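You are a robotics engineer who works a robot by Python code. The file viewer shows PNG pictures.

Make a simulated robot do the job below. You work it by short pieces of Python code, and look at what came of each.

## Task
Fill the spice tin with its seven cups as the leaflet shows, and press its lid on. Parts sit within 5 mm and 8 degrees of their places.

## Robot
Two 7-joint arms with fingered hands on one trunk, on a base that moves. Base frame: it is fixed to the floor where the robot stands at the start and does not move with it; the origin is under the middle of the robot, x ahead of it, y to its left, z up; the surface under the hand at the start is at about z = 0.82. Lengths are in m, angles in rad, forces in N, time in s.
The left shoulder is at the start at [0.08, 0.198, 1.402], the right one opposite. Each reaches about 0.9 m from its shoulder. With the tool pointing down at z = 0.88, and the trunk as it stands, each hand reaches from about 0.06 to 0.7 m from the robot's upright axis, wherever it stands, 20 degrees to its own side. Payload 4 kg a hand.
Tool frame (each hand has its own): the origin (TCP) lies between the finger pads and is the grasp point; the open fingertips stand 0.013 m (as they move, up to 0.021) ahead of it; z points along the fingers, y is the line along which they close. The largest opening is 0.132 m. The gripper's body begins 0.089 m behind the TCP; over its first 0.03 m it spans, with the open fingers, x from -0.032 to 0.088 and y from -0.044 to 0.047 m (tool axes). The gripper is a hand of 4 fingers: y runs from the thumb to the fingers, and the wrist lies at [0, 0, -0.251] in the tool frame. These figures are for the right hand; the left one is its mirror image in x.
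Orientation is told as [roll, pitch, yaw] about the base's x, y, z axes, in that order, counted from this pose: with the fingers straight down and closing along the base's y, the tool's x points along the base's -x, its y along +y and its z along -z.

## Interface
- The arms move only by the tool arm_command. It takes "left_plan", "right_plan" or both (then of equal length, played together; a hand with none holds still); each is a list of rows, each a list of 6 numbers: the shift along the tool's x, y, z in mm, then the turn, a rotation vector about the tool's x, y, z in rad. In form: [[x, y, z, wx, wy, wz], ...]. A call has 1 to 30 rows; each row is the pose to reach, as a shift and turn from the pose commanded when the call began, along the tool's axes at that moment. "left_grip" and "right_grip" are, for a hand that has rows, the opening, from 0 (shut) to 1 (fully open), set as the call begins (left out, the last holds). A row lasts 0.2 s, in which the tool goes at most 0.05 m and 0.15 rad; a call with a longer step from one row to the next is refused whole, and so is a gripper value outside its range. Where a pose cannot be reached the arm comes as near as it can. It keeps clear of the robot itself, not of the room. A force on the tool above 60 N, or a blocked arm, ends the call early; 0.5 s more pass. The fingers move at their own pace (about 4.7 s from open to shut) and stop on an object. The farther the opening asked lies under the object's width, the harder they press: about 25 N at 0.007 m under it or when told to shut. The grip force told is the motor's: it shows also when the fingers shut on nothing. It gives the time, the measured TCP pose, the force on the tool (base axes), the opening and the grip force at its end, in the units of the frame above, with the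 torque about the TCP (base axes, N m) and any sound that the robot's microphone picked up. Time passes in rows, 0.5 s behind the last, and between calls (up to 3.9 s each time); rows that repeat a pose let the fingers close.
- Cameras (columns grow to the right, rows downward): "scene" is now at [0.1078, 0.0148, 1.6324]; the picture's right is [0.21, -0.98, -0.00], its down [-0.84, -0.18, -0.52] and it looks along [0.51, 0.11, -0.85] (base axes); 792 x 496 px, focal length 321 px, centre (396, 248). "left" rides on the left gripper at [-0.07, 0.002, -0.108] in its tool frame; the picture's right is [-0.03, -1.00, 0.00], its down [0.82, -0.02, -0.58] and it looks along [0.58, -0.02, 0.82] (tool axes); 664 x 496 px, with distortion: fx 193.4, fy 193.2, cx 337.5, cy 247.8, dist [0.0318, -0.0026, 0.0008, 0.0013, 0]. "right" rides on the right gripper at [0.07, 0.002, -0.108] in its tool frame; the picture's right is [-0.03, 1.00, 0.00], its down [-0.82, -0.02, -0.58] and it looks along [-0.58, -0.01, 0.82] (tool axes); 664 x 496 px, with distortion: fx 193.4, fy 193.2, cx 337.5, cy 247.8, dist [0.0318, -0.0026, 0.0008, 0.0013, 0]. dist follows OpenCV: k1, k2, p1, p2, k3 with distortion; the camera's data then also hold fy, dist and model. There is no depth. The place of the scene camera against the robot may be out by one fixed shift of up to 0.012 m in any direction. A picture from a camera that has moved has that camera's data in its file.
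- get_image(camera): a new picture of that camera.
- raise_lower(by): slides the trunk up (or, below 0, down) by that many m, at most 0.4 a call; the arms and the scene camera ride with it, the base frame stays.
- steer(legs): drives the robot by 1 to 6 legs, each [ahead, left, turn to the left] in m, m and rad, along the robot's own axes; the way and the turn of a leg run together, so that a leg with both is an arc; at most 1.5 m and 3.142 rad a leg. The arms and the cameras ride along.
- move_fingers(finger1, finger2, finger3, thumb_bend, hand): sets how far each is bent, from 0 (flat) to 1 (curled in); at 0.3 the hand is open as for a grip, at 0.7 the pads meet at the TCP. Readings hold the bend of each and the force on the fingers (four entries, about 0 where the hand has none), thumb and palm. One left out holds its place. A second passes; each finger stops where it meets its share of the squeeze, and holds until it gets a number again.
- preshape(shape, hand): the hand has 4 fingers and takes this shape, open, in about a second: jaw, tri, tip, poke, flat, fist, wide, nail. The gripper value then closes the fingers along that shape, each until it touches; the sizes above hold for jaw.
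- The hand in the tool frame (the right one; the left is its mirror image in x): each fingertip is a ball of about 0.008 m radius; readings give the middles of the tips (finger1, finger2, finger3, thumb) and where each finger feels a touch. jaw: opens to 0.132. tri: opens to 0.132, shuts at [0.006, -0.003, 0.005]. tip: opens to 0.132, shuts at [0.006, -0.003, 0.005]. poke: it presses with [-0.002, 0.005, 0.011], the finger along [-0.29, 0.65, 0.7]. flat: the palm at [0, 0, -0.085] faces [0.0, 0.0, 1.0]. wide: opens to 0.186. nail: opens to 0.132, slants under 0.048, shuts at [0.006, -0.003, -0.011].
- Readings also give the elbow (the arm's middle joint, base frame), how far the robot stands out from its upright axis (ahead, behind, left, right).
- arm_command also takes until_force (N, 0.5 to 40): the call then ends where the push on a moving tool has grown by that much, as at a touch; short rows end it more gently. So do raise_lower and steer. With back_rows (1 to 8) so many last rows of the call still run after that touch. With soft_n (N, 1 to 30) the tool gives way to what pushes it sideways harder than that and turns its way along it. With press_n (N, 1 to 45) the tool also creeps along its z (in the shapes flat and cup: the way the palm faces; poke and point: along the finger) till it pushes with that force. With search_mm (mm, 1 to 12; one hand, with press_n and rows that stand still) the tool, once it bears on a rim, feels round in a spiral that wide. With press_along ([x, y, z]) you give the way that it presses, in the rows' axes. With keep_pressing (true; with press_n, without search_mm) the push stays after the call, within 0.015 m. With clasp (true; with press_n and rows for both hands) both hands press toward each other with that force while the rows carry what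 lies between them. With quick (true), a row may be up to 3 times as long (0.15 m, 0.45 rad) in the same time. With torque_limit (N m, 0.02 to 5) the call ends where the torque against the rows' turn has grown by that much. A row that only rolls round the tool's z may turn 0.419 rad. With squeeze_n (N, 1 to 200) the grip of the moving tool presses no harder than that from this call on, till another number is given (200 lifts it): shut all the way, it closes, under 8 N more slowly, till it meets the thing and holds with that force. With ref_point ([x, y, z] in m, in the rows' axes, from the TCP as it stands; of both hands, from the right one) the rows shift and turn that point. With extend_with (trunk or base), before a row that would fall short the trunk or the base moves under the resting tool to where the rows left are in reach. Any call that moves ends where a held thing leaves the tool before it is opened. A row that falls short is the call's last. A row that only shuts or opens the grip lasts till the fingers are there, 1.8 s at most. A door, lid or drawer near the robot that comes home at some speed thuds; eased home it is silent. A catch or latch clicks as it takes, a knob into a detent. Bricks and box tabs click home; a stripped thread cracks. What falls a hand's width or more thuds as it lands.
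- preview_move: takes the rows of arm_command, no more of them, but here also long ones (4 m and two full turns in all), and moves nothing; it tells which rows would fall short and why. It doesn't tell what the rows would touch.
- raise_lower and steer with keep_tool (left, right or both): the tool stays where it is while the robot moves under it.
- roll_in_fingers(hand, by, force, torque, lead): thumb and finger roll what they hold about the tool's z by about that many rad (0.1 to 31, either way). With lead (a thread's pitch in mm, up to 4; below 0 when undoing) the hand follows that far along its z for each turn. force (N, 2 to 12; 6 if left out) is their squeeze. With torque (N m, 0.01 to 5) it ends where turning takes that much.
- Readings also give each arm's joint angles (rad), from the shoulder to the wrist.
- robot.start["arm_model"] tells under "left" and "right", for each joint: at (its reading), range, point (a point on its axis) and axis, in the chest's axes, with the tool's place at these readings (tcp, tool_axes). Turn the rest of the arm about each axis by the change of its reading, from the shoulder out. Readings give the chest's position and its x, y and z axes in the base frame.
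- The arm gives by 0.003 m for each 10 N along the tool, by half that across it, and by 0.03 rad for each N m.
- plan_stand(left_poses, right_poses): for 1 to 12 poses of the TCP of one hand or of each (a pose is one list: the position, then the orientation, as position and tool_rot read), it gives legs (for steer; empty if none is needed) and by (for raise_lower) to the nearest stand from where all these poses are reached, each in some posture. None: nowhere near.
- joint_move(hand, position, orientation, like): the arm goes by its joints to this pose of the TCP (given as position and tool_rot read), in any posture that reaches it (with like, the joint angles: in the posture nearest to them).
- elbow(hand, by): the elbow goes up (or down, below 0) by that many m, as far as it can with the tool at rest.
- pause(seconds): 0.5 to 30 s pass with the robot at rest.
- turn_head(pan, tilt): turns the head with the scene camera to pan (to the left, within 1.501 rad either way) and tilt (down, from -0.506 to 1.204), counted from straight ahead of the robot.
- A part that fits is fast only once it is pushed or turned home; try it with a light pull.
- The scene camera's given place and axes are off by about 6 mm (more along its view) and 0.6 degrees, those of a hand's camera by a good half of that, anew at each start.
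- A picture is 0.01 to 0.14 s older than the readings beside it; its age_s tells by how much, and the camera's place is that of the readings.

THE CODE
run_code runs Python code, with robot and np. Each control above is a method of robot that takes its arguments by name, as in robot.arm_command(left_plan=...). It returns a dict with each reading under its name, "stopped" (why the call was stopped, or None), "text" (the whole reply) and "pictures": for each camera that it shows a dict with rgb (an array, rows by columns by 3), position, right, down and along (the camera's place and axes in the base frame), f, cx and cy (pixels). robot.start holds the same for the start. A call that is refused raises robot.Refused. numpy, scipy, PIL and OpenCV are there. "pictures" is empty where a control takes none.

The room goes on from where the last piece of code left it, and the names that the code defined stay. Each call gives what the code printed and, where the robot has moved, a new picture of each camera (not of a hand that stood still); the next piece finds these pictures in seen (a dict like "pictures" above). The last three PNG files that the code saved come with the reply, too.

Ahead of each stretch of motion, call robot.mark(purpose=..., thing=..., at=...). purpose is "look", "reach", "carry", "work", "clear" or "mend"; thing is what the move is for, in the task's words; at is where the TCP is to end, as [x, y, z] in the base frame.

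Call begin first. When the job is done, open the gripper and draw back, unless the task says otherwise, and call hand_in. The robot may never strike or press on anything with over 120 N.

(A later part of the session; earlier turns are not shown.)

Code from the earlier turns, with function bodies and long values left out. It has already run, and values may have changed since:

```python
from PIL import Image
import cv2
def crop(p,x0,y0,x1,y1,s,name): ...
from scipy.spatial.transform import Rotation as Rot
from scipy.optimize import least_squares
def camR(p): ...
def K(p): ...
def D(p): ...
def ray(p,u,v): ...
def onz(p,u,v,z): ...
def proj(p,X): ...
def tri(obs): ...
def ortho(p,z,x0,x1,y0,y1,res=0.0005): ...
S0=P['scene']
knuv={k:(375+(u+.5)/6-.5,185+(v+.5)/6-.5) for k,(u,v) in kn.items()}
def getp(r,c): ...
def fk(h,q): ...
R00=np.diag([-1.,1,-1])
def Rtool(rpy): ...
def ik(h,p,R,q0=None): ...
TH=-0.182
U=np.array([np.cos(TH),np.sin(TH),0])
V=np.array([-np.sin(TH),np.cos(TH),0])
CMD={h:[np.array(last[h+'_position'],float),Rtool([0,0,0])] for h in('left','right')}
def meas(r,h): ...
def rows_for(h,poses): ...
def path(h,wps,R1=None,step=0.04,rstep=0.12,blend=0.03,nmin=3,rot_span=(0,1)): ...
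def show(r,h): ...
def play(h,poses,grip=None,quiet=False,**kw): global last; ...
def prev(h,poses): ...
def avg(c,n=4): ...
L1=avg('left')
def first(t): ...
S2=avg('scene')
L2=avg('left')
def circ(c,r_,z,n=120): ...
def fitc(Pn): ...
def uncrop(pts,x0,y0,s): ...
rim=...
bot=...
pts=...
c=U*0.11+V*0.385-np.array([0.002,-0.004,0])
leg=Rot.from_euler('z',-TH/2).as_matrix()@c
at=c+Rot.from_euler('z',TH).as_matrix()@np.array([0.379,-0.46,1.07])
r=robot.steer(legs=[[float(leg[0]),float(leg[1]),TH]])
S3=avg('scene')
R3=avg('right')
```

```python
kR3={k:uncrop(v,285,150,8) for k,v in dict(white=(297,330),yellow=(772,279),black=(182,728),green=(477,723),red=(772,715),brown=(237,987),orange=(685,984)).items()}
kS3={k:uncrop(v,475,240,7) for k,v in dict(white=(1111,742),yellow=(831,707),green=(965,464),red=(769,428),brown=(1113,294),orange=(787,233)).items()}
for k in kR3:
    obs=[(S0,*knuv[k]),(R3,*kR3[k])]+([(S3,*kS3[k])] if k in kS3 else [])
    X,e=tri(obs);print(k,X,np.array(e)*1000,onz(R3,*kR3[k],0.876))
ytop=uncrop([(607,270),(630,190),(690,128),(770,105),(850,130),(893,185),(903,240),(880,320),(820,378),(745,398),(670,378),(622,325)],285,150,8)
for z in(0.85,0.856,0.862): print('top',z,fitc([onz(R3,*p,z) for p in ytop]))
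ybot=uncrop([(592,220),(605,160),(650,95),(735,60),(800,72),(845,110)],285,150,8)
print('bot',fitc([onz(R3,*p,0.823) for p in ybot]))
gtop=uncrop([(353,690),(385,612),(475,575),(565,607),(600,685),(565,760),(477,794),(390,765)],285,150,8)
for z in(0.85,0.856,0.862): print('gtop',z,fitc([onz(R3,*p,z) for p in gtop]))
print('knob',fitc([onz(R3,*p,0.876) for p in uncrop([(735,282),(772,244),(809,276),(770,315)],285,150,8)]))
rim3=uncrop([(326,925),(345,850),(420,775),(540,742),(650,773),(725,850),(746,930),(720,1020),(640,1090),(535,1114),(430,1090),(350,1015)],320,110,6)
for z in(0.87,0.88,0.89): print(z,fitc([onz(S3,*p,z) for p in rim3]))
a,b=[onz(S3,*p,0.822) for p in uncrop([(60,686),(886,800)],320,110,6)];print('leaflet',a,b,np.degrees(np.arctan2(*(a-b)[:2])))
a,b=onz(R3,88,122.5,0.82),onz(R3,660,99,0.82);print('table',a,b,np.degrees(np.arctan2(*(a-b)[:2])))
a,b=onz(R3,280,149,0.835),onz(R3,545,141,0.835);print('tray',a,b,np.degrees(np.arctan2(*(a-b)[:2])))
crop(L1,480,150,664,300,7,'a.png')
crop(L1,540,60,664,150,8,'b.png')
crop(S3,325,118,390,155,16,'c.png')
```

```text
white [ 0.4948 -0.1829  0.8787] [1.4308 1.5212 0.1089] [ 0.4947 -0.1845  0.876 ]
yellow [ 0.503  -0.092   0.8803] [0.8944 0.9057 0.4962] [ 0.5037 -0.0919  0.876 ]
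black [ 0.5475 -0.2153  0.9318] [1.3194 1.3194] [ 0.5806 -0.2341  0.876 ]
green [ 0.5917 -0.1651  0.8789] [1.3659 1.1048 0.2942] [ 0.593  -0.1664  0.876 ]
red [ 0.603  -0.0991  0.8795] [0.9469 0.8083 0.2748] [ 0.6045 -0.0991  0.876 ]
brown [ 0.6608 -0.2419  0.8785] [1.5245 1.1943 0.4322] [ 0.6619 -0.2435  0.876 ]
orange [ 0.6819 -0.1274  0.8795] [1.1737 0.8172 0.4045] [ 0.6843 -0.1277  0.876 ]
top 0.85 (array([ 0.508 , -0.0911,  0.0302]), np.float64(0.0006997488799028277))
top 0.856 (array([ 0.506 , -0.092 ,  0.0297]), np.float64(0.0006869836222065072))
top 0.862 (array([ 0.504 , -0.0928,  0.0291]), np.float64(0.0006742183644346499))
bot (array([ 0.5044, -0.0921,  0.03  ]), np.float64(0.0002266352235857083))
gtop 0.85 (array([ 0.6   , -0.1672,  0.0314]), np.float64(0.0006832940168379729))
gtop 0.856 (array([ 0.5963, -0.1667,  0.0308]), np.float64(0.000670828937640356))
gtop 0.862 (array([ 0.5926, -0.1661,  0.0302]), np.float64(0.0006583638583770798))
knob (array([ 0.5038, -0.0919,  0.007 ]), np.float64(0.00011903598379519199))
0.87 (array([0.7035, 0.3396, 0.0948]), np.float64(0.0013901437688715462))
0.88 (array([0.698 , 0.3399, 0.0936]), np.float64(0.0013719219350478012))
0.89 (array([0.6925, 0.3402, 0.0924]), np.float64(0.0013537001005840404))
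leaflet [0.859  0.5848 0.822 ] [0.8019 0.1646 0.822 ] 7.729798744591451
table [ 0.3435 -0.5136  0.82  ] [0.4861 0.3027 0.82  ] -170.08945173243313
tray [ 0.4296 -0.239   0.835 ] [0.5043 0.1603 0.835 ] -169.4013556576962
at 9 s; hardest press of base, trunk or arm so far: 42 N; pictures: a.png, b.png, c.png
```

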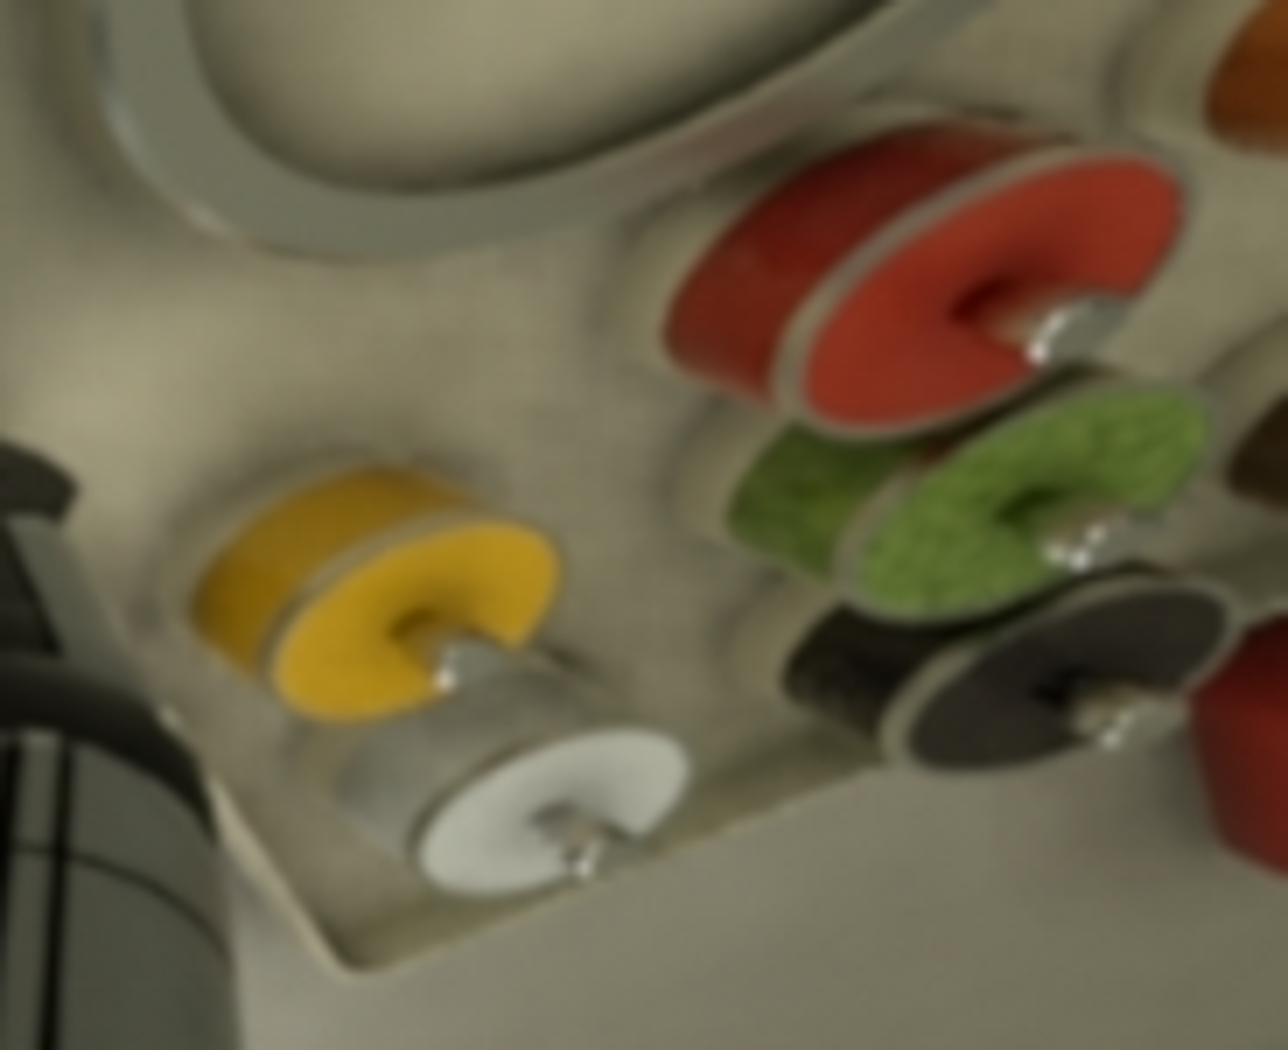

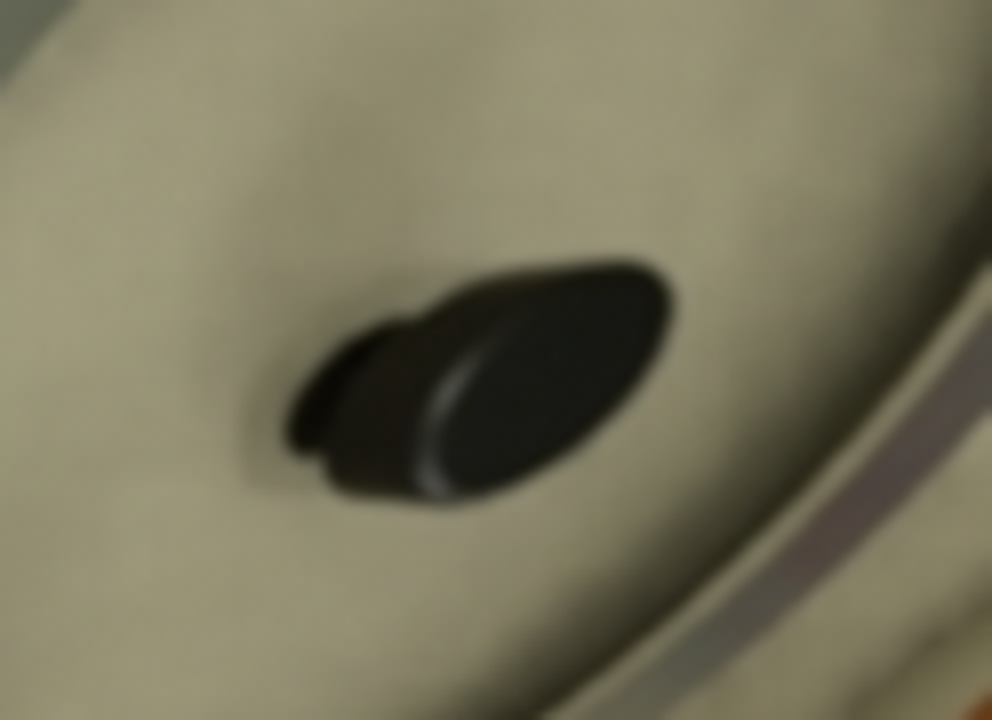

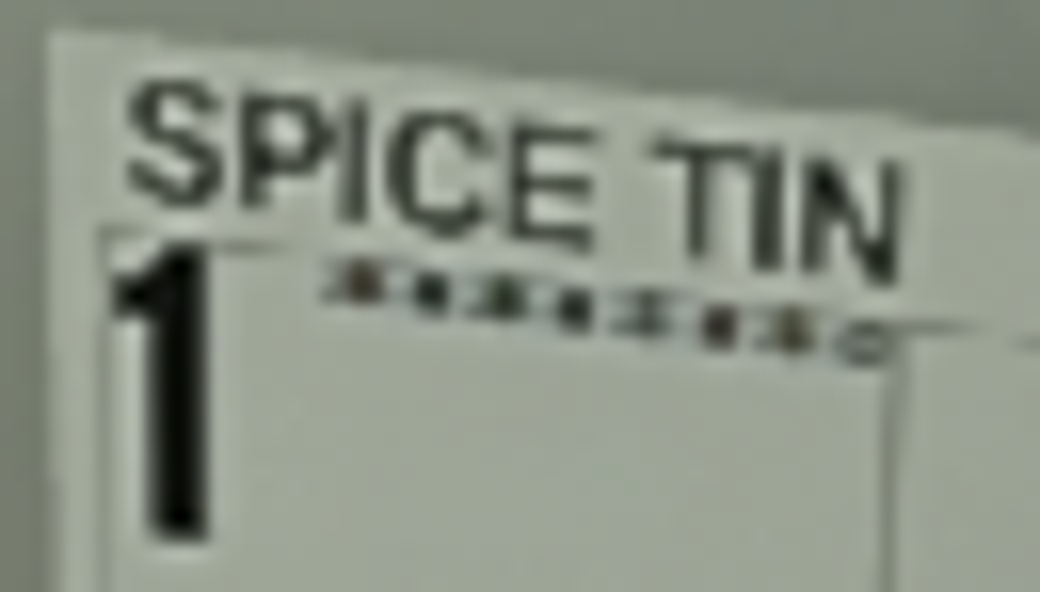

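```python
RT=Rtool([0,0,TH])
KN={k:onz(R3,*kR3[k],0.878) for k in kR3}
def tcp_for(pt,R,side=1,z=None):
    p=np.array([pt[0],pt[1],z],float)-R[:,0]*0.018*side;p[2]=z;return p
tg=tcp_for(KN['yellow'],RT,1,0.912)
robot.mark(purpose='reach',thing='yellow cup',at=[float(a) for a in tcp_for(KN['yellow'],RT,1,0.877)])
r=robot.raise_lower(by=-0.06);last=r
def extra(r): print([l for l in r['text'].split('\n') if not l.startswith(('left_','right_'))])
show(r,'right');extra(r)
for h in('left','right'): CMD[h]=list(meas(r,h))
R4=avg('right');S4=avg('scene');r4=r
ps=path('right',[tg],RT,step=0.02)
t=prev('right',ps);print(len(ps),t)
if t.startswith('every') and not r['stopped']:
    r=play('right',ps,grip=0.27);extra(r);r5=r
    R5=avg('right');S5=avg('scene')
    crop(R5,237,120,437,320,6,'a.png')
```

```text
stopped None t 10.1
  position [0.4663, -0.1539, 1.0096]
  tool_rot [-0.001, 0.002, -0.178]
  contact_force [0.4, 0.1, -0.1]
  torque [0.02, -0.03, 0.0]
  width 0.1317
  grasp_force 0.0
  finger forces [0.1, 0.0, 0.0, 0.0, 0.1, 0.0]
  fingertips [[0.0182, 0.074, 0.0046], [-0.0189, 0.074, 0.0047], [-0.0187, -0.0745, 0.0053], [0.0179, -0.0746, 0.0052]]
  joint angles [0.721, -0.351, 1.494, 0.918, 1.841, 2.868, -0.452]
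['clock: 10.1', 'trunk travel left (down, up): [-0.752, 0.088]', 'robot x, y, heading: [0.1749, 0.3667, -0.177]', 'stands out: [0.552, 0.275, 0.545, 0.542]', 'chest position: [0.1772, 0.3645, 1.3444]', 'chest axes: [[0.9842, -0.1769, -0.0017], [0.1769, 0.9842, -0.0001], [0.0017, -0.0002, 1.0]]', 'head pan, tilt: [0.208, 1.023]', 'hardest press of base, trunk or arm so far: 42 N', 'stops so far: 1']
10 every row is in reach
right fingertips at the last pose, as now bent (base frame): [[0.516, -0.019, 0.908], [0.551, -0.026, 0.908], [0.524, -0.171, 0.908], [0.489, -0.165, 0.908]]
stopped None t 13.2
  position [0.5197, -0.0981, 0.9135]
  tool_rot [-0.001, 0.002, -0.178]
  contact_force [0.4, -0.6, 0.2]
  torque [0.0, 0.03, 0.02]
  width 0.0376
  grasp_force 0.1
  finger forces [0.1, 0.0, 0.0, 0.0, 0.0, 0.0]
  fingertips [[0.018, 0.0268, 0.0053], [-0.0167, 0.0262, 0.0048], [-0.018, -0.0254, 0.0052], [0.0182, -0.0258, 0.005]]
  joint angles [0.524, -0.342, 1.18, 1.077, 2.182, 2.468, 0.087]
  meas-cmd mm [-1.  -2.6  1.5]
['clock: 13.2', "right joints allow a turn about the tool's z of: [3.142, -3.316]", 'trunk travel left (down, up): [-0.752, 0.088]', 'robot x, y, heading: [0.1749, 0.3667, -0.177]', 'stands out: [0.552, 0.275, 0.545, 0.458]', 'chest position: [0.1767, 0.3644, 1.3387]', 'chest axes: [[0.9842, -0.1769, -0.0019], [0.1769, 0.9842, -0.0002], [0.0019, -0.0001, 1.0]]', 'head pan, tilt: [0.208, 1.023]', 'hardest press of base, trunk or arm so far: 42 N', 'stops so far: 1']
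at 13 s; hardest press of base, trunk or arm so far: 42 N; pictures: scene, right, left, a.png
```

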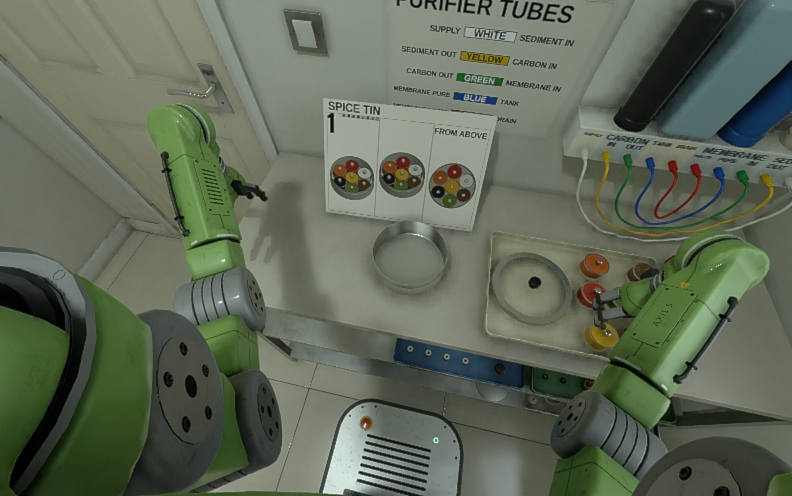

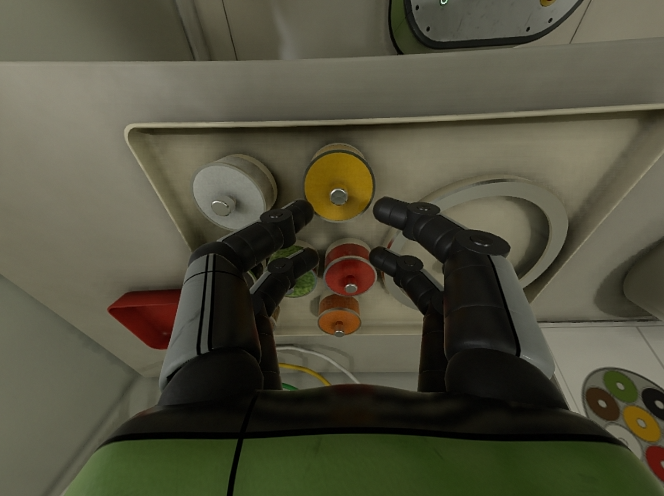

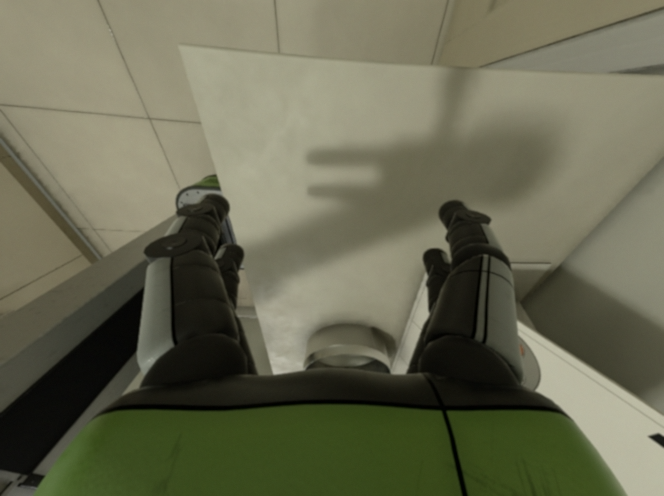

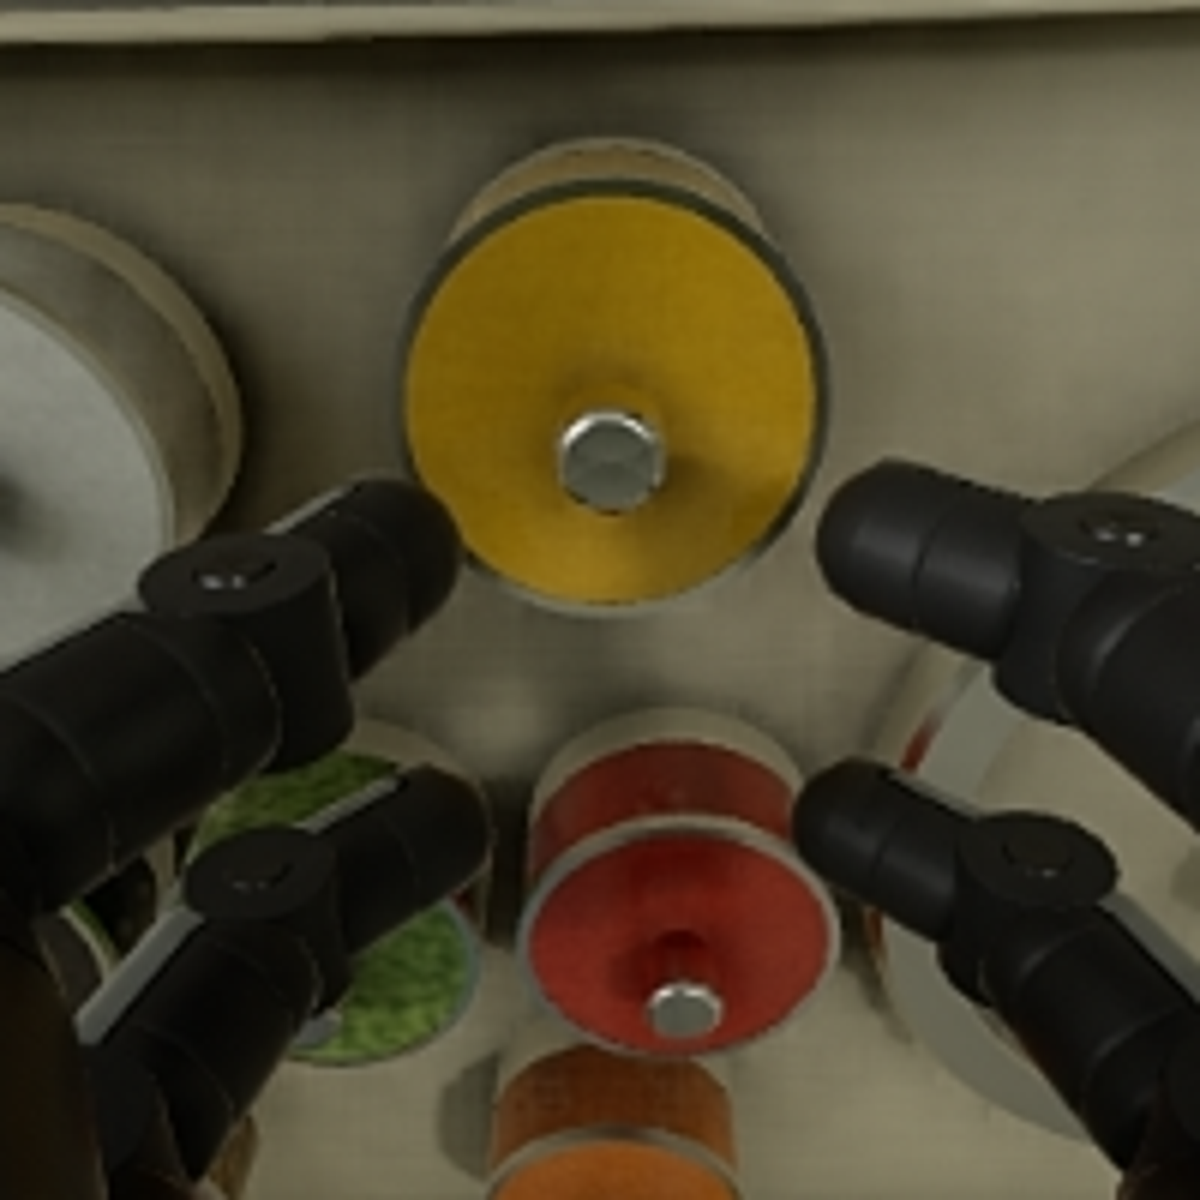

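```python
from scipy.ndimage import map_coordinates,gaussian_filter1d
def overlay(p,curves,box,s,name):
    x0,y0,x1,y1=box
    im=np.array(Image.fromarray(p['rgb']).crop(box).resize((int((x1-x0)*s),int((y1-y0)*s)),Image.BICUBIC))
    im=(255*(im/255.)**0.75).astype(np.uint8)
    for C in curves:
        for u,v in (proj(p,C)-[x0,y0]+.5)*s-.5:
            if abs(u)<1e4 and abs(v)<1e4: cv2.circle(im,(int(round(u)),int(round(v))),1,(0,255,255),-1)
    Image.fromarray(im).save(name)
def ballsil(p,c,rad,n=48):
    d=c-p['position'];L=np.linalg.norm(d);d/=L
    e1=camR(p)[:,0]-d*(camR(p)[:,0]@d);e1/=np.linalg.norm(e1);e2=np.cross(d,e1)
    a=np.linspace(0,2*np.pi,n,endpoint=False);rr=rad*np.sqrt(1-(rad/L)**2)
    return c-d*rad*rad/L+rr*(np.outer(np.cos(a),e1)+np.outer(np.sin(a),e2))
for rr_,pp in((r4,R4),(r5,R5)):
    p_,R_=meas(rr_,'right');print(R_.T@(pp['position']-p_),(R_.T@camR(pp)).round(4).tolist())
p_,R_=meas(r5,'right')
tips=[[.018,.0262,.005],[-.018,.0262,.005],[-.018,-.0258,.005],[.018,-.0258,.005]]
cur=[ballsil(R5,p_+R_@t,0.008) for t in tips]
for k in('yellow','red','white'): cur+=[circ(KN[k],.007,.878,24),circ(KN[k],.0295,.861,60),circ(KN[k],.0295,.823,60)]
overlay(R5,cur,(185,130,425,320),6,'a.png')
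crop(R4,270,150,430,320,7,'b.png')
```

```text
[ 0.0693  0.0004 -0.1094] [[-0.0272, -0.8162, -0.5771], [0.9996, -0.023, -0.0146], [-0.0013, -0.5773, 0.8165]]
[ 0.0702  0.0018 -0.1083] [[-0.0257, -0.8162, -0.5772], [0.9997, -0.022, -0.0133], [-0.0018, -0.5774, 0.8165]]
at 13 s; hardest press of base, trunk or arm so far: 42 N; pictures: a.png, b.png
```

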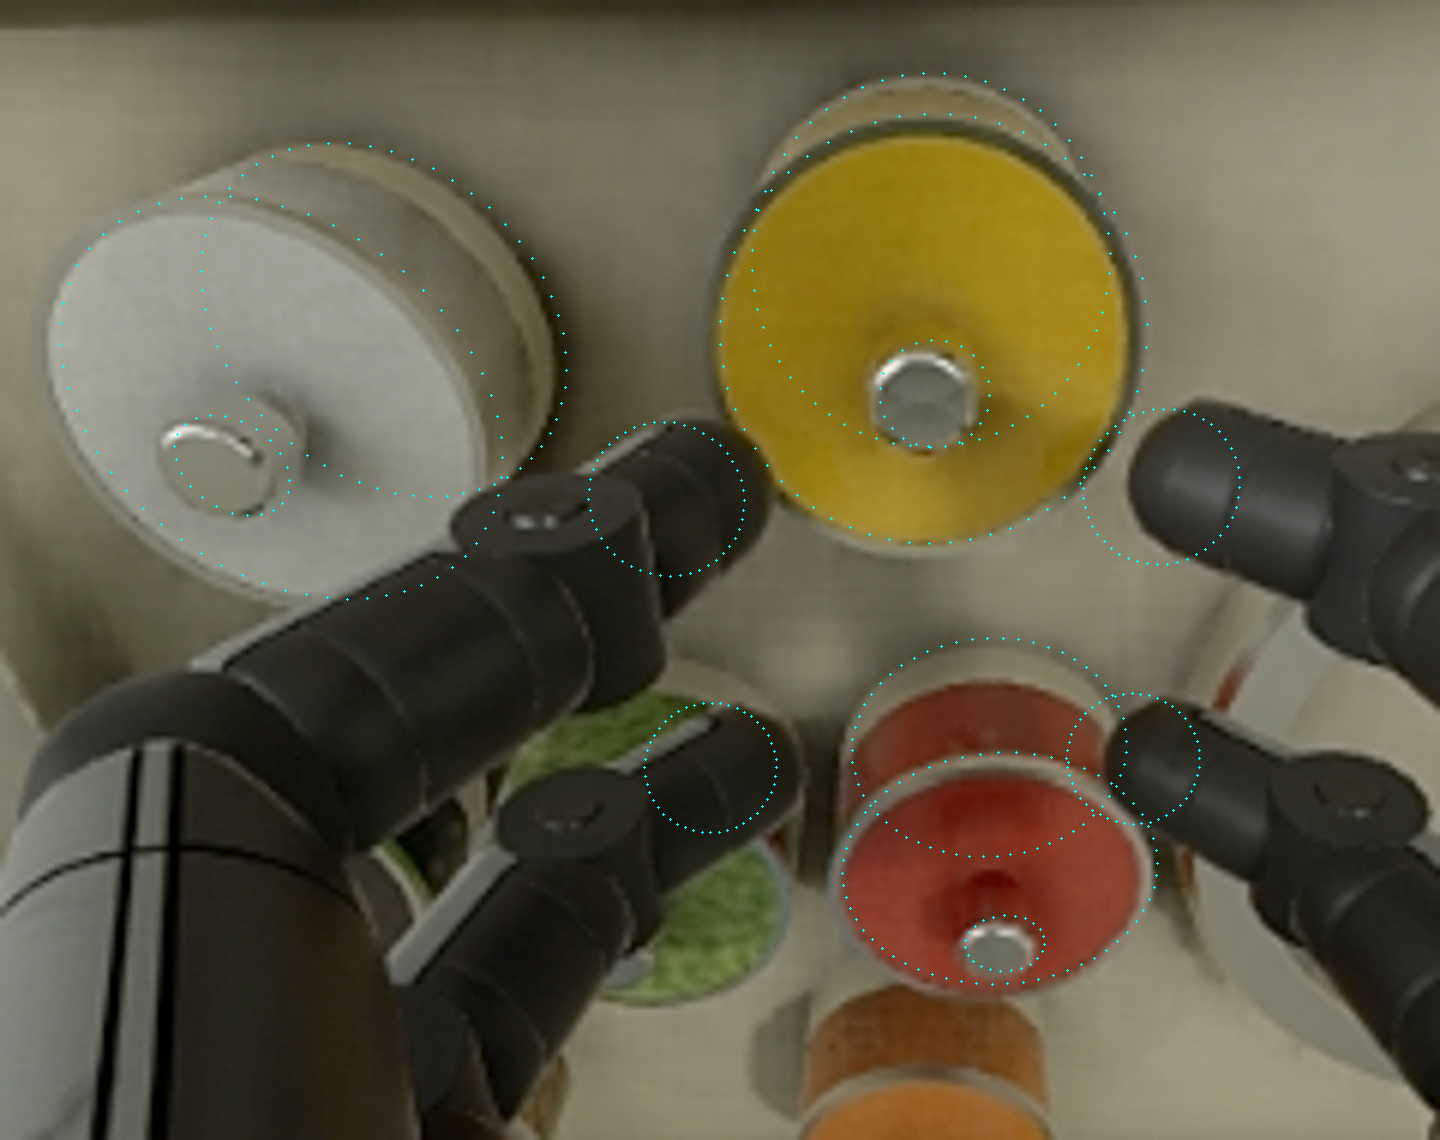

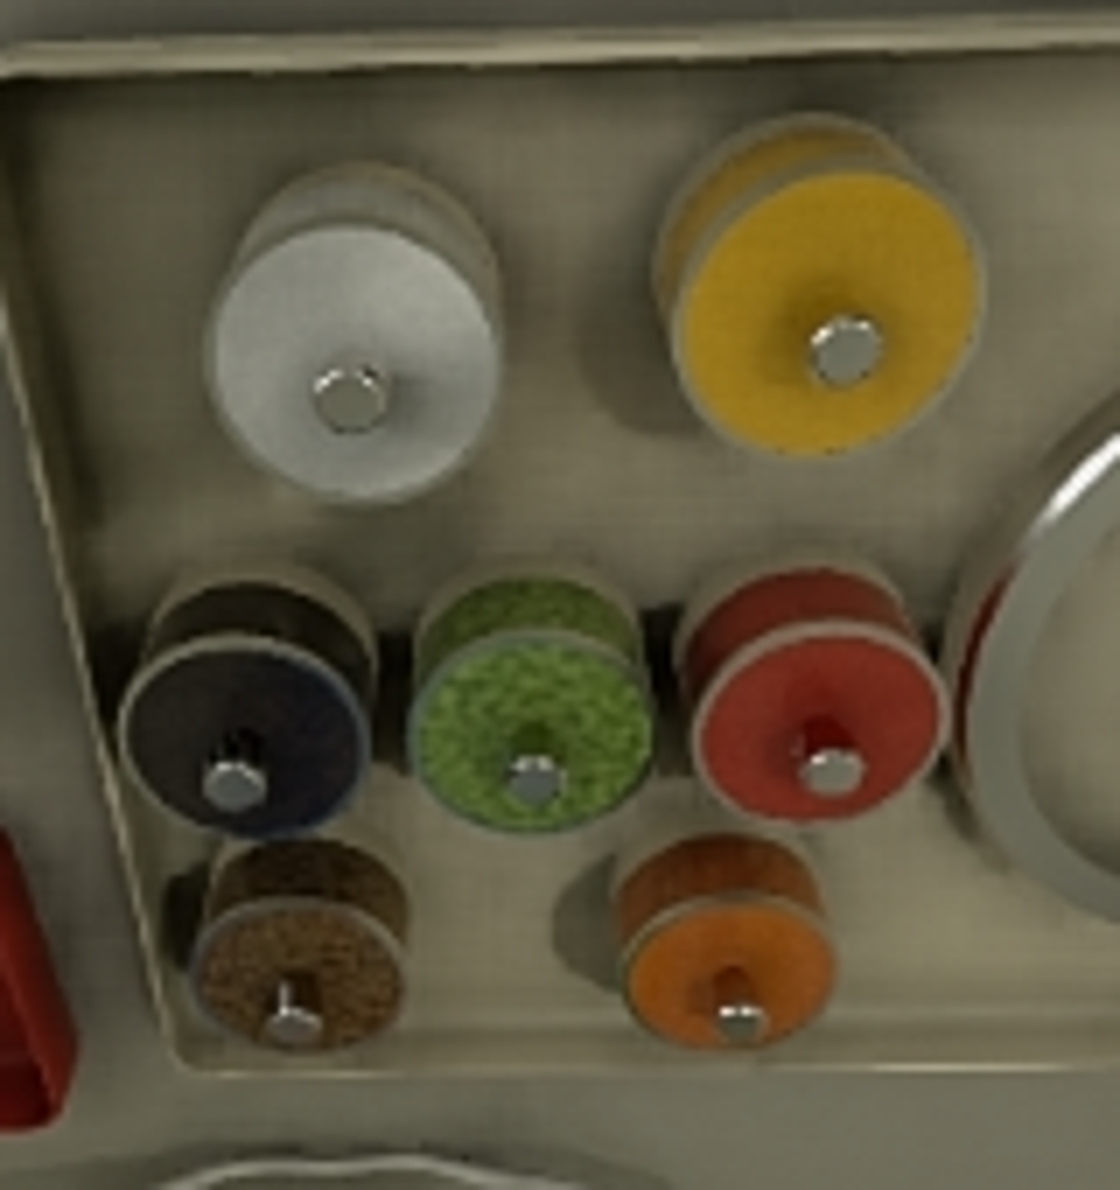

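```python
g=robot.get_image(camera='right');print(g['text'],g['taken'],g['pictures']['right']['position'],R5['position'])
TC=np.array([0.0702,0.0018,-0.1083]);RC=meas(r5,'right')[1].T@camR(R5)
def toolpose(p): 
    R=camR(p)@RC.T;return p['position']-R@TC,R
def corr(p,c,n=None):
    tp,R=toolpose(p);q=dict(p)
    if n is not None: tp=tp+n[:3];R=Rot.from_rotvec(n[3:]).as_matrix()@R
    q['position']=tp+R@(TC+c[:3]);M=R@Rot.from_rotvec(c[3:6]).as_matrix()@RC
    q['right'],q['down'],q['along']=M.T;return q
def profiles(p,uv,nrm,ts):
    im=p['rgb'].astype(float);Q=uv[:,None,:]+nrm[:,None,:]*ts[None,:,None]
    return np.stack([map_coordinates(im[...,c],[Q[...,1],Q[...,0]],order=1,mode='nearest') for c in range(3)],-1)
def normals(uv):
    t=np.roll(uv,-1,0)-np.roll(uv,1,0);n=np.stack([t[:,1],-t[:,0]],1);n/=np.linalg.norm(n,axis=1)[:,None]
    return n*np.sign(np.median(np.sum(n*(uv-uv.mean(0)),1)))
def feat(pr,k):
    r_,g_,b_=pr[...,0],pr[...,1],pr[...,2]
    return {'yellow':(r_+g_)/2-b_,'red':r_-g_,'orange':r_-b_,'green':g_-b_,'brown':0.6*r_-b_,'white':b_,'black':-g_,'dark':-g_,'light':g_}[k]
def edges(p,C,k,w=3.,thr=6):
    uv=proj(p,C);n=normals(uv);ts=np.arange(-w-1,w+1.01,0.1)
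    pr=profiles(p,uv,n,ts)
    gr=np.abs(gaussian_filter1d(pr.mean(-1),5,axis=1,order=1))*10 if k=='any' else -gaussian_filter1d(feat(pr,k),5,axis=1,order=1)*10
    gr[:,:10]=0;gr[:,-10:]=0;i=gr.argmax(1);m=gr.max(1)
    ok=(m>thr)&(i>10)&(i<len(ts)-11)&(uv[:,0]>4)&(uv[:,0]<p['rgb'].shape[1]-5)&(uv[:,1]>4)&(uv[:,1]<491)
    return (uv+n*ts[i][:,None]),ok
def undist(p,uv): 
    x=cv2.undistortPointsIter(np.array(uv,float).reshape(-1,1,2),K(p),D(p),None,None,(cv2.TERM_CRITERIA_COUNT|cv2.TERM_CRITERIA_EPS,100,1e-9))[:,0];return np.c_[x,np.ones(len(x))]
def backz(p,xn,z):
    d=xn@camR(p).T;t=(z-p['position'][2])/d[:,2];return p['position']+d*t[:,None],t
names=list(KN)
views=[R3,R4,R5];vis=[names,names,['yellow','red','white']]
OBS=[]
for vi,(p,ks) in enumerate(zip(views,vis)):
    for k in ks:
        c=np.r_[KN[k][:2],.028]
        for it in range(3):
            e,ok=edges(p,circ(c,c[2],.861,61)[:-1],k,3 if it==0 else 1.5)
            xn=undist(p,e[ok]);X,_=backz(p,xn,.861)
            s=least_squares(lambda x:np.linalg.norm(X[:,:2]-x[:2],axis=1)-x[2],c,loss='cauchy',f_scale=.0003);c=s.x
        good=np.abs(s.fun)<.0008;OBS.append((vi,k,xn[good]));print(vi,k,c,good.sum(),(s.fun[good].std()*1000).round(2))
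# fingertips
p_,R_=toolpose(R5);tips=np.array([[.018,.0268,.005],[-.018,.0268,.005],[-.018,-.0268,.005],[.018,-.0268,.005]])
R5c=corr(R5,np.array([0,-.0036,0,0,0,0]));TOB=[]
for t,(a0,a1) in zip(tips,[(115,245),(115,250),(-60,55),(-70,50)]):
    C=ballsil(R5c,p_+R_@t,.008,72);a=np.arange(72)*5;sel=((a-a0)%360)<=(a1-a0)
    uv=proj(R5c,C);n=normals(uv);ts=np.arange(-3.5,3.5,.1);pr=profiles(R5,uv,n,ts)[...,0]
    gr=gaussian_filter1d(np.log(pr+5),5,axis=1,order=1);i=gr.argmax(1);e=uv+n*ts[i][:,None]
    TOB.append(undist(R5,e[sel]))
    d=TOB[-1]@camR(R5).T;d/=np.linalg.norm(d,axis=1)[:,None]
    s=least_squares(lambda x:np.linalg.norm(np.cross(d,p_+R_@np.r_[x[:2],.005]-R5['position']),axis=1)-.008,t[:2]+[0,.0036],loss='cauchy',f_scale=.0002);print(t,s.x,np.median(np.abs(s.fun))*1000)
```

```text
taken  [ 0.4512 -0.0838  1.0219] [ 0.4512 -0.0838  1.0219]
0 white [ 0.4949 -0.1845  0.0281] 55 0.28
0 yellow [ 0.504  -0.0922  0.0276] 60 0.19
0 black [ 0.5813 -0.2343  0.0277] 47 0.27
0 green [ 0.5934 -0.166   0.0273] 57 0.36
0 red [ 0.6049 -0.0996  0.0273] 60 0.3
0 brown [ 0.6636 -0.2436  0.0275] 45 0.33
0 orange [ 0.6856 -0.1281  0.0273] 55 0.27
1 white [ 0.4954 -0.1858  0.0282] 54 0.27
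1 yellow [ 0.5047 -0.0931  0.0277] 60 0.15
1 black [ 0.5817 -0.2359  0.0279] 52 0.31
1 green [ 0.5943 -0.1676  0.0274] 58 0.33
1 red [ 0.6061 -0.1008  0.0274] 60 0.2
1 brown [ 0.6641 -0.2457  0.0278] 48 0.38
1 orange [ 0.6864 -0.1296  0.0273] 53 0.23
2 yellow [ 0.5039 -0.094   0.0283] 58 0.12
2 red [ 0.6064 -0.1015  0.028 ] 60 0.22
2 white [ 0.4942 -0.1865  0.0291] 43 0.25
[0.018  0.0268 0.005 ] [0.0187 0.031 ] 0.07174489911372997
[-0.018   0.0268  0.005 ] [-0.0192  0.031 ] 0.0626552953527518
[-0.018  -0.0268  0.005 ] [-0.0187 -0.0232] 0.09192516820803742
[ 0.018  -0.0268  0.005 ] [ 0.0188 -0.0229] 0.1009648997648497
at 13 s; hardest press of base, trunk or arm so far: 42 N; pictures: none, as the robot has not moved
```

```python
tipread=np.array(r5['right_fingertips'])
def unpack(x): return x[:6],x[6:20].reshape(7,2),x[20],x[21:28],x[28:46].reshape(3,6),x[46:58].reshape(4,3)
def res(x):
    c,cen,zt,rin,nz,tp=unpack(x);out=[]
    V_=[corr(p,c,n) for p,n in zip(views,nz)]
    for vi,k,xn in OBS:
        j=names.index(k);X,t=backz(V_[vi],xn,zt);out.append((np.linalg.norm(X[:,:2]-cen[j],axis=1)-rin[j])/t*193/0.6)
    M=Rot.from_rotvec(c[3:]).as_matrix()@RC
    for t,xn in zip(tp,TOB):
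        d=xn@M.T;d/=np.linalg.norm(d,axis=1)[:,None];out.append((np.linalg.norm(np.cross(d,t-TC-c[:3]),axis=1)-.008)/.0003)
    nom=np.array([[.018,.0262,.005],[-.018,.0262,.005],[-.018,-.0262,.005],[.018,-.0262,.005]])
    out+=[((tp-nom)/[.0002,.0004,.0003]).ravel(),c[:3]/.004,c[3:]/.005,(nz/[.0006,.0006,.0006,.002,.002,.002]).ravel()]
    return np.concatenate(out)
x0=np.r_[0,-.0036,0,0,0,0,np.array([KN[k][:2] for k in names]).ravel(),.861,[.0275]*7,np.zeros(18),tips.ravel()]
s=least_squares(res,x0,x_scale=1e-3);CC,cen,ZT,rin,nz,tp=unpack(s.x);sd=np.sqrt(np.diag(np.linalg.inv(s.jac.T@s.jac)))
print(CC,sd[:6]);print(ZT,sd[20],rin);print(nz);print(tp)
CUP={k:cen[i] for i,k in enumerate(names)};RIN=dict(zip(names,rin));print(CUP)
R5c=corr(R5,CC,nz[2])
for k,uv in dict(yellow=(922,400),red=(998,948),white=(220,469)).items():
    d=ray(R5c,*uncrop(uv,185,130,6));o=R5c['position'];t=((CUP[k]-o[:2])@d[:2])/(d[:2]@d[:2]);print(k,'post top',o+d*t)
cur=[]
for k in('yellow','red','white'): cur+=[circ(CUP[k],.007,ZT+.016,24),circ(CUP[k],.029,ZT,60),circ(CUP[k],.029,.823,60)]
overlay(R5c,cur,(185,130,425,320),6,'a.png')
```

```text
[-0.0026 -0.0039  0.0043  0.0014  0.0006 -0.0028] [0.0005 0.0004 0.0008 0.0025 0.0027 0.0034]
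0.8615262622935826 0.0014593082717053645 [0.028  0.0273 0.0273 0.0268 0.027  0.0273 0.0268]
[[ 0.     -0.0003  0.     -0.0002 -0.0005 -0.0024]
 [-0.0003  0.0005 -0.0001  0.0002 -0.0019  0.0005]
 [ 0.0003 -0.0002  0.0001 -0.      0.0022  0.0021]]
[[ 0.0181  0.0263  0.0051]
 [-0.0181  0.0264  0.0048]
 [-0.018  -0.0265  0.005 ]
 [ 0.018  -0.0262  0.0051]]
{'white': array([ 0.4953, -0.1884]), 'yellow': array([ 0.5042, -0.0981]), 'black': array([ 0.5802, -0.2378]), 'green': array([ 0.5923, -0.1706]), 'red': array([ 0.6036, -0.1051]), 'brown': array([ 0.6613, -0.247 ]), 'orange': array([ 0.6828, -0.133 ])}
yellow post top [ 0.5042 -0.0982  0.8768]
red post top [ 0.6036 -0.1045  0.8758]
white post top [ 0.4956 -0.1883  0.8771]
at 13 s; hardest press of base, trunk or arm so far: 42 N; pictures: a.png
```

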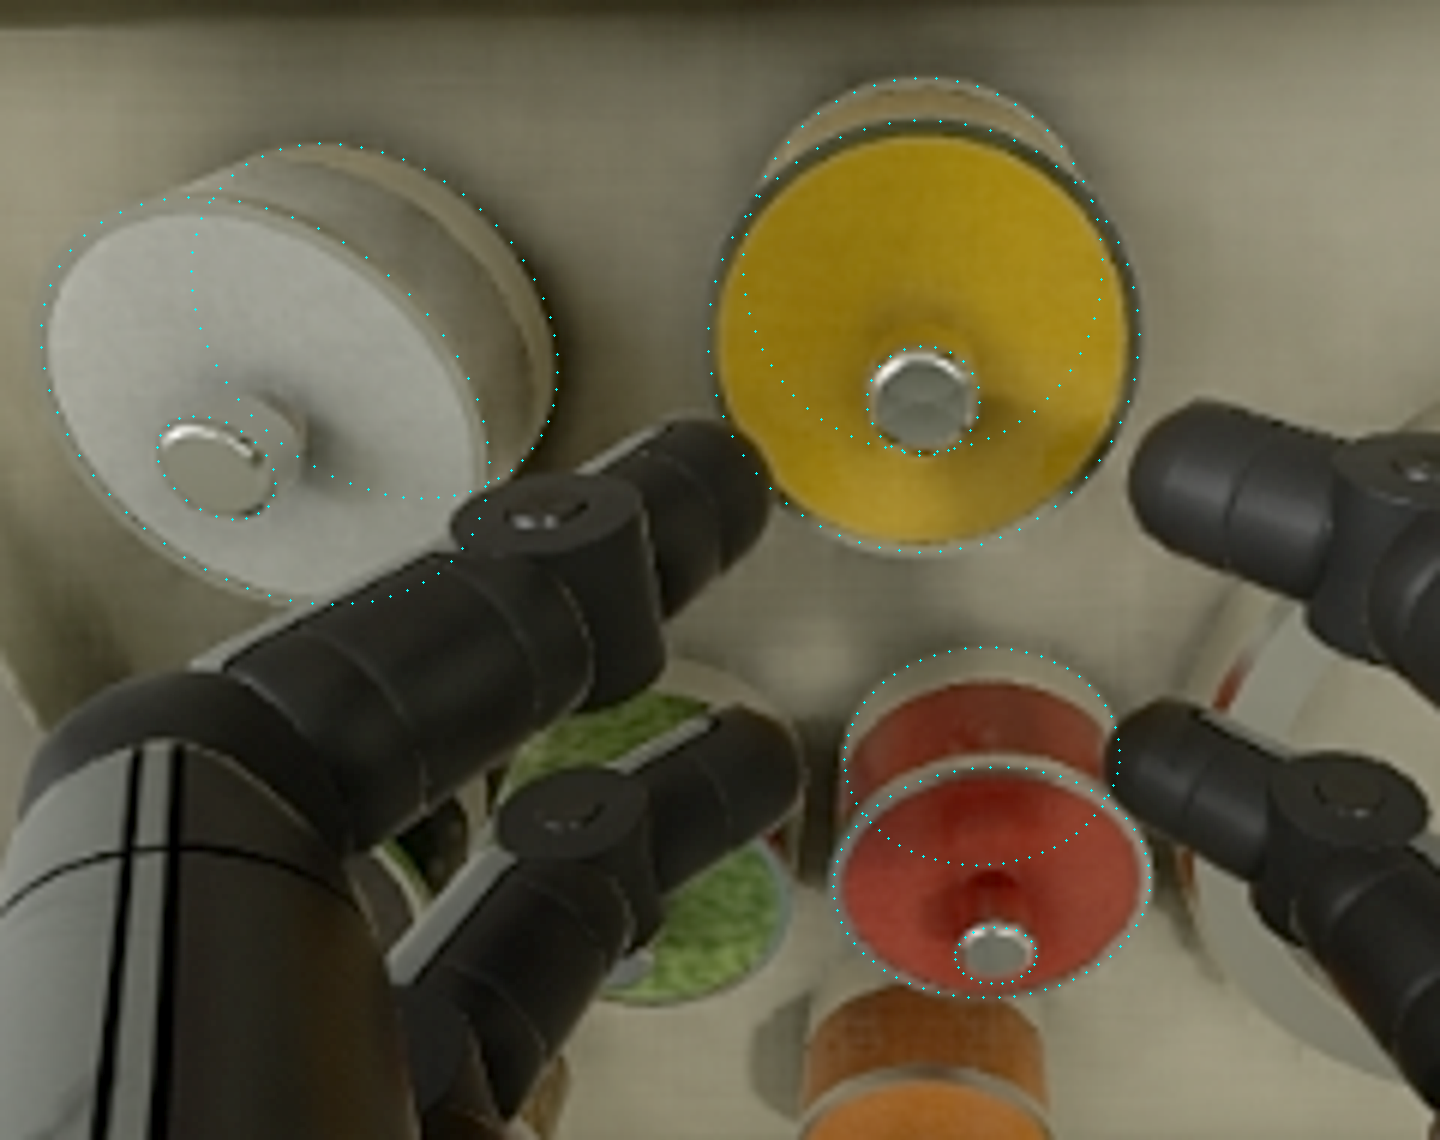

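```python
def rebase():
    p=robot.get_image(camera='right')['pictures']['right'];tp,R=toolpose(p);CMD['right'][0]=tp;return tp,R
def look(n=4): return corr(avg('right',n),CC)
def fitcup(p,k,c0,z=None,w=4,rfix=True):
    z=ZT if z is None else z;c=np.r_[c0[:2],RIN[k]]
    for it in range(3):
        e,ok=edges(p,circ(c,c[2],z,91)[:-1],k,w if it==0 else 1.5)
        X,_=backz(p,undist(p,e[ok]),z)
        s=least_squares(lambda x:np.r_[np.linalg.norm(X[:,:2]-x[:2],axis=1)-(RIN[k] if rfix else x[2]),1e-3*(x[2]-RIN[k])],c,loss='cauchy',f_scale=.0003);c=s.x
    good=np.abs(s.fun)<.0006
    return c,int(good.sum()),round(s.fun[good].std()*1000,2)
rebase()
tg=tcp_for(CUP['yellow'],RT,1,0.8765)
r=play('right',path('right',[tg+[0,0,.02],tg],step=0.008,blend=0.01),until_force=5)
p=look();tp,R=rebase();c,n,e=fitcup(p,'yellow',CUP['yellow'],rfix=False);print(c,n,e,'in tool',R.T@(np.r_[c[:2],ZT]-tp))
overlay(p,[circ(c,.007,ZT+.0155,24),circ(c,.029,ZT,60)],(237,120,437,320),5,'a.png');R6=p
```

```text
stopped None t 15.6
  position [0.5222, -0.0993, 0.8765]
  tool_rot [-0.001, 0.002, -0.178]
  contact_force [0.6, 0.0, 2.4]
  torque [-0.05, 0.06, 0.01]
  width 0.0349
  grasp_force 6.7
  finger forces [0.0, 0.1, 0.0, 0.0, 2.8, 0.1]
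  fingertips [[0.0178, 0.0228, 0.0042], [-0.018, 0.022, 0.0038], [-0.0181, -0.0216, 0.0035], [0.0177, -0.0236, 0.0056]]
  joint angles [0.522, -0.29, 1.038, 1.096, 2.274, 2.34, 0.18]
  meas-cmd mm [0.3 2.1 0. ]
[ 0.5051 -0.0983  0.0276] 72 0.07 in tool [ 0.0183 -0.0016  0.0168]
at 16 s; hardest press of base, trunk or arm so far: 42 N; pictures: scene, right, a.png
```

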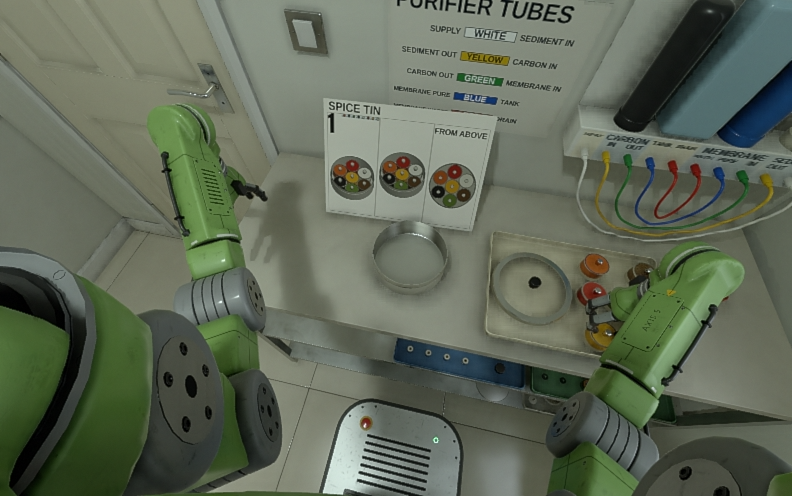

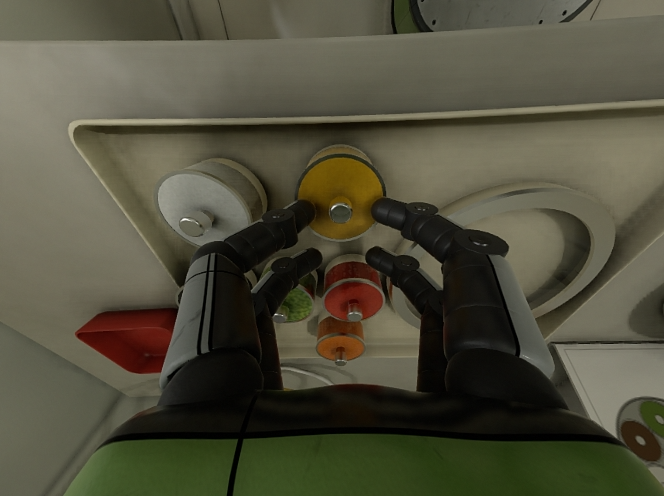

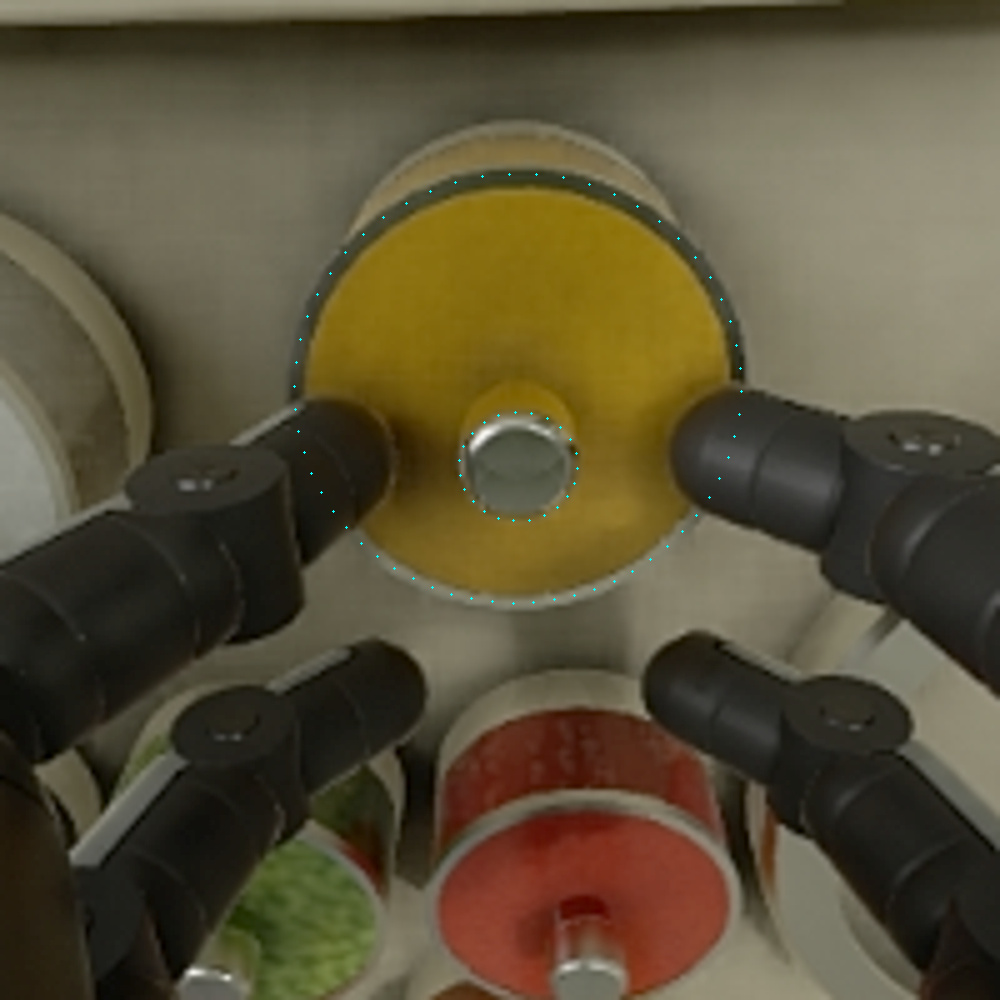

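```python
print('\n'.join(l for l in r['text'].split('\n') if not l.startswith('left_')))
print(toolpose(r['pictures']['right'])[0],tp,toolpose(seen['right'])[0])
print(Rot.from_matrix(R@R00.T).as_euler('xyz'))
for k in('red','white'): print(k,fitcup(p,k,CUP[k],rfix=False),CUP[k],RIN[k])
p2=corr(r['pictures']['right'],CC);print(fitcup(p2,'yellow',CUP['yellow'],rfix=False))
crop(p2,237,120,437,320,5,'a.png')
```

```text
clock: 15.6
right_position: [0.5222, -0.0993, 0.8765]
right_tool_rot: [-0.001, 0.002, -0.178]
right_contact_force: [0.6, 0.0, 2.4]
right_torque: [-0.05, 0.06, 0.01]
right_width: 0.0349
right_grasp_force: 6.7
right_shape: jaw
right_bend: [0.61, 0.62, 0.62, 0.59]
right_finger forces: [0.0, 0.1, 0.0, 0.0, 2.8, 0.1]
right_fingertips: [[0.0178, 0.0228, 0.0042], [-0.018, 0.022, 0.0038], [-0.0181, -0.0216, 0.0035], [0.0177, -0.0236, 0.0056]]
right_touch: [-, -, -, [0.0179, -0.0275, 0.0131]]
right_joint angles: [0.522, -0.29, 1.038, 1.096, 2.274, 2.34, 0.18]
right_elbow: [0.2897, 0.0989, 1.08]
right joints allow a turn about the tool's z of: [3.142, -3.316]
trunk travel left (down, up): [-0.752, 0.088]
robot x, y, heading: [0.1749, 0.3667, -0.177]
stands out: [0.552, 0.275, 0.546, 0.459]
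chest position: [0.1774, 0.3647, 1.3405]
chest axes: [[0.9842, -0.1769, -0.0015], [0.1769, 0.9842, -0.0006], [0.0016, 0.0004, 1.0]]
head pan, tilt: [0.208, 1.023]
hardest press of base, trunk or arm so far: 42 N
stops so far: 1
Traceback (most recent call last):
  File "code20", line 3, in <module>
    print(toolpose(r['pictures']['right'])[0],tp,toolpose(seen['right'])[0])
                   ~~~~~~~~~~~~~^^^^^^^^^
KeyError: 'right'
at 16 s; hardest press of base, trunk or arm so far: 42 N; pictures: none, as the robot has not moved
```

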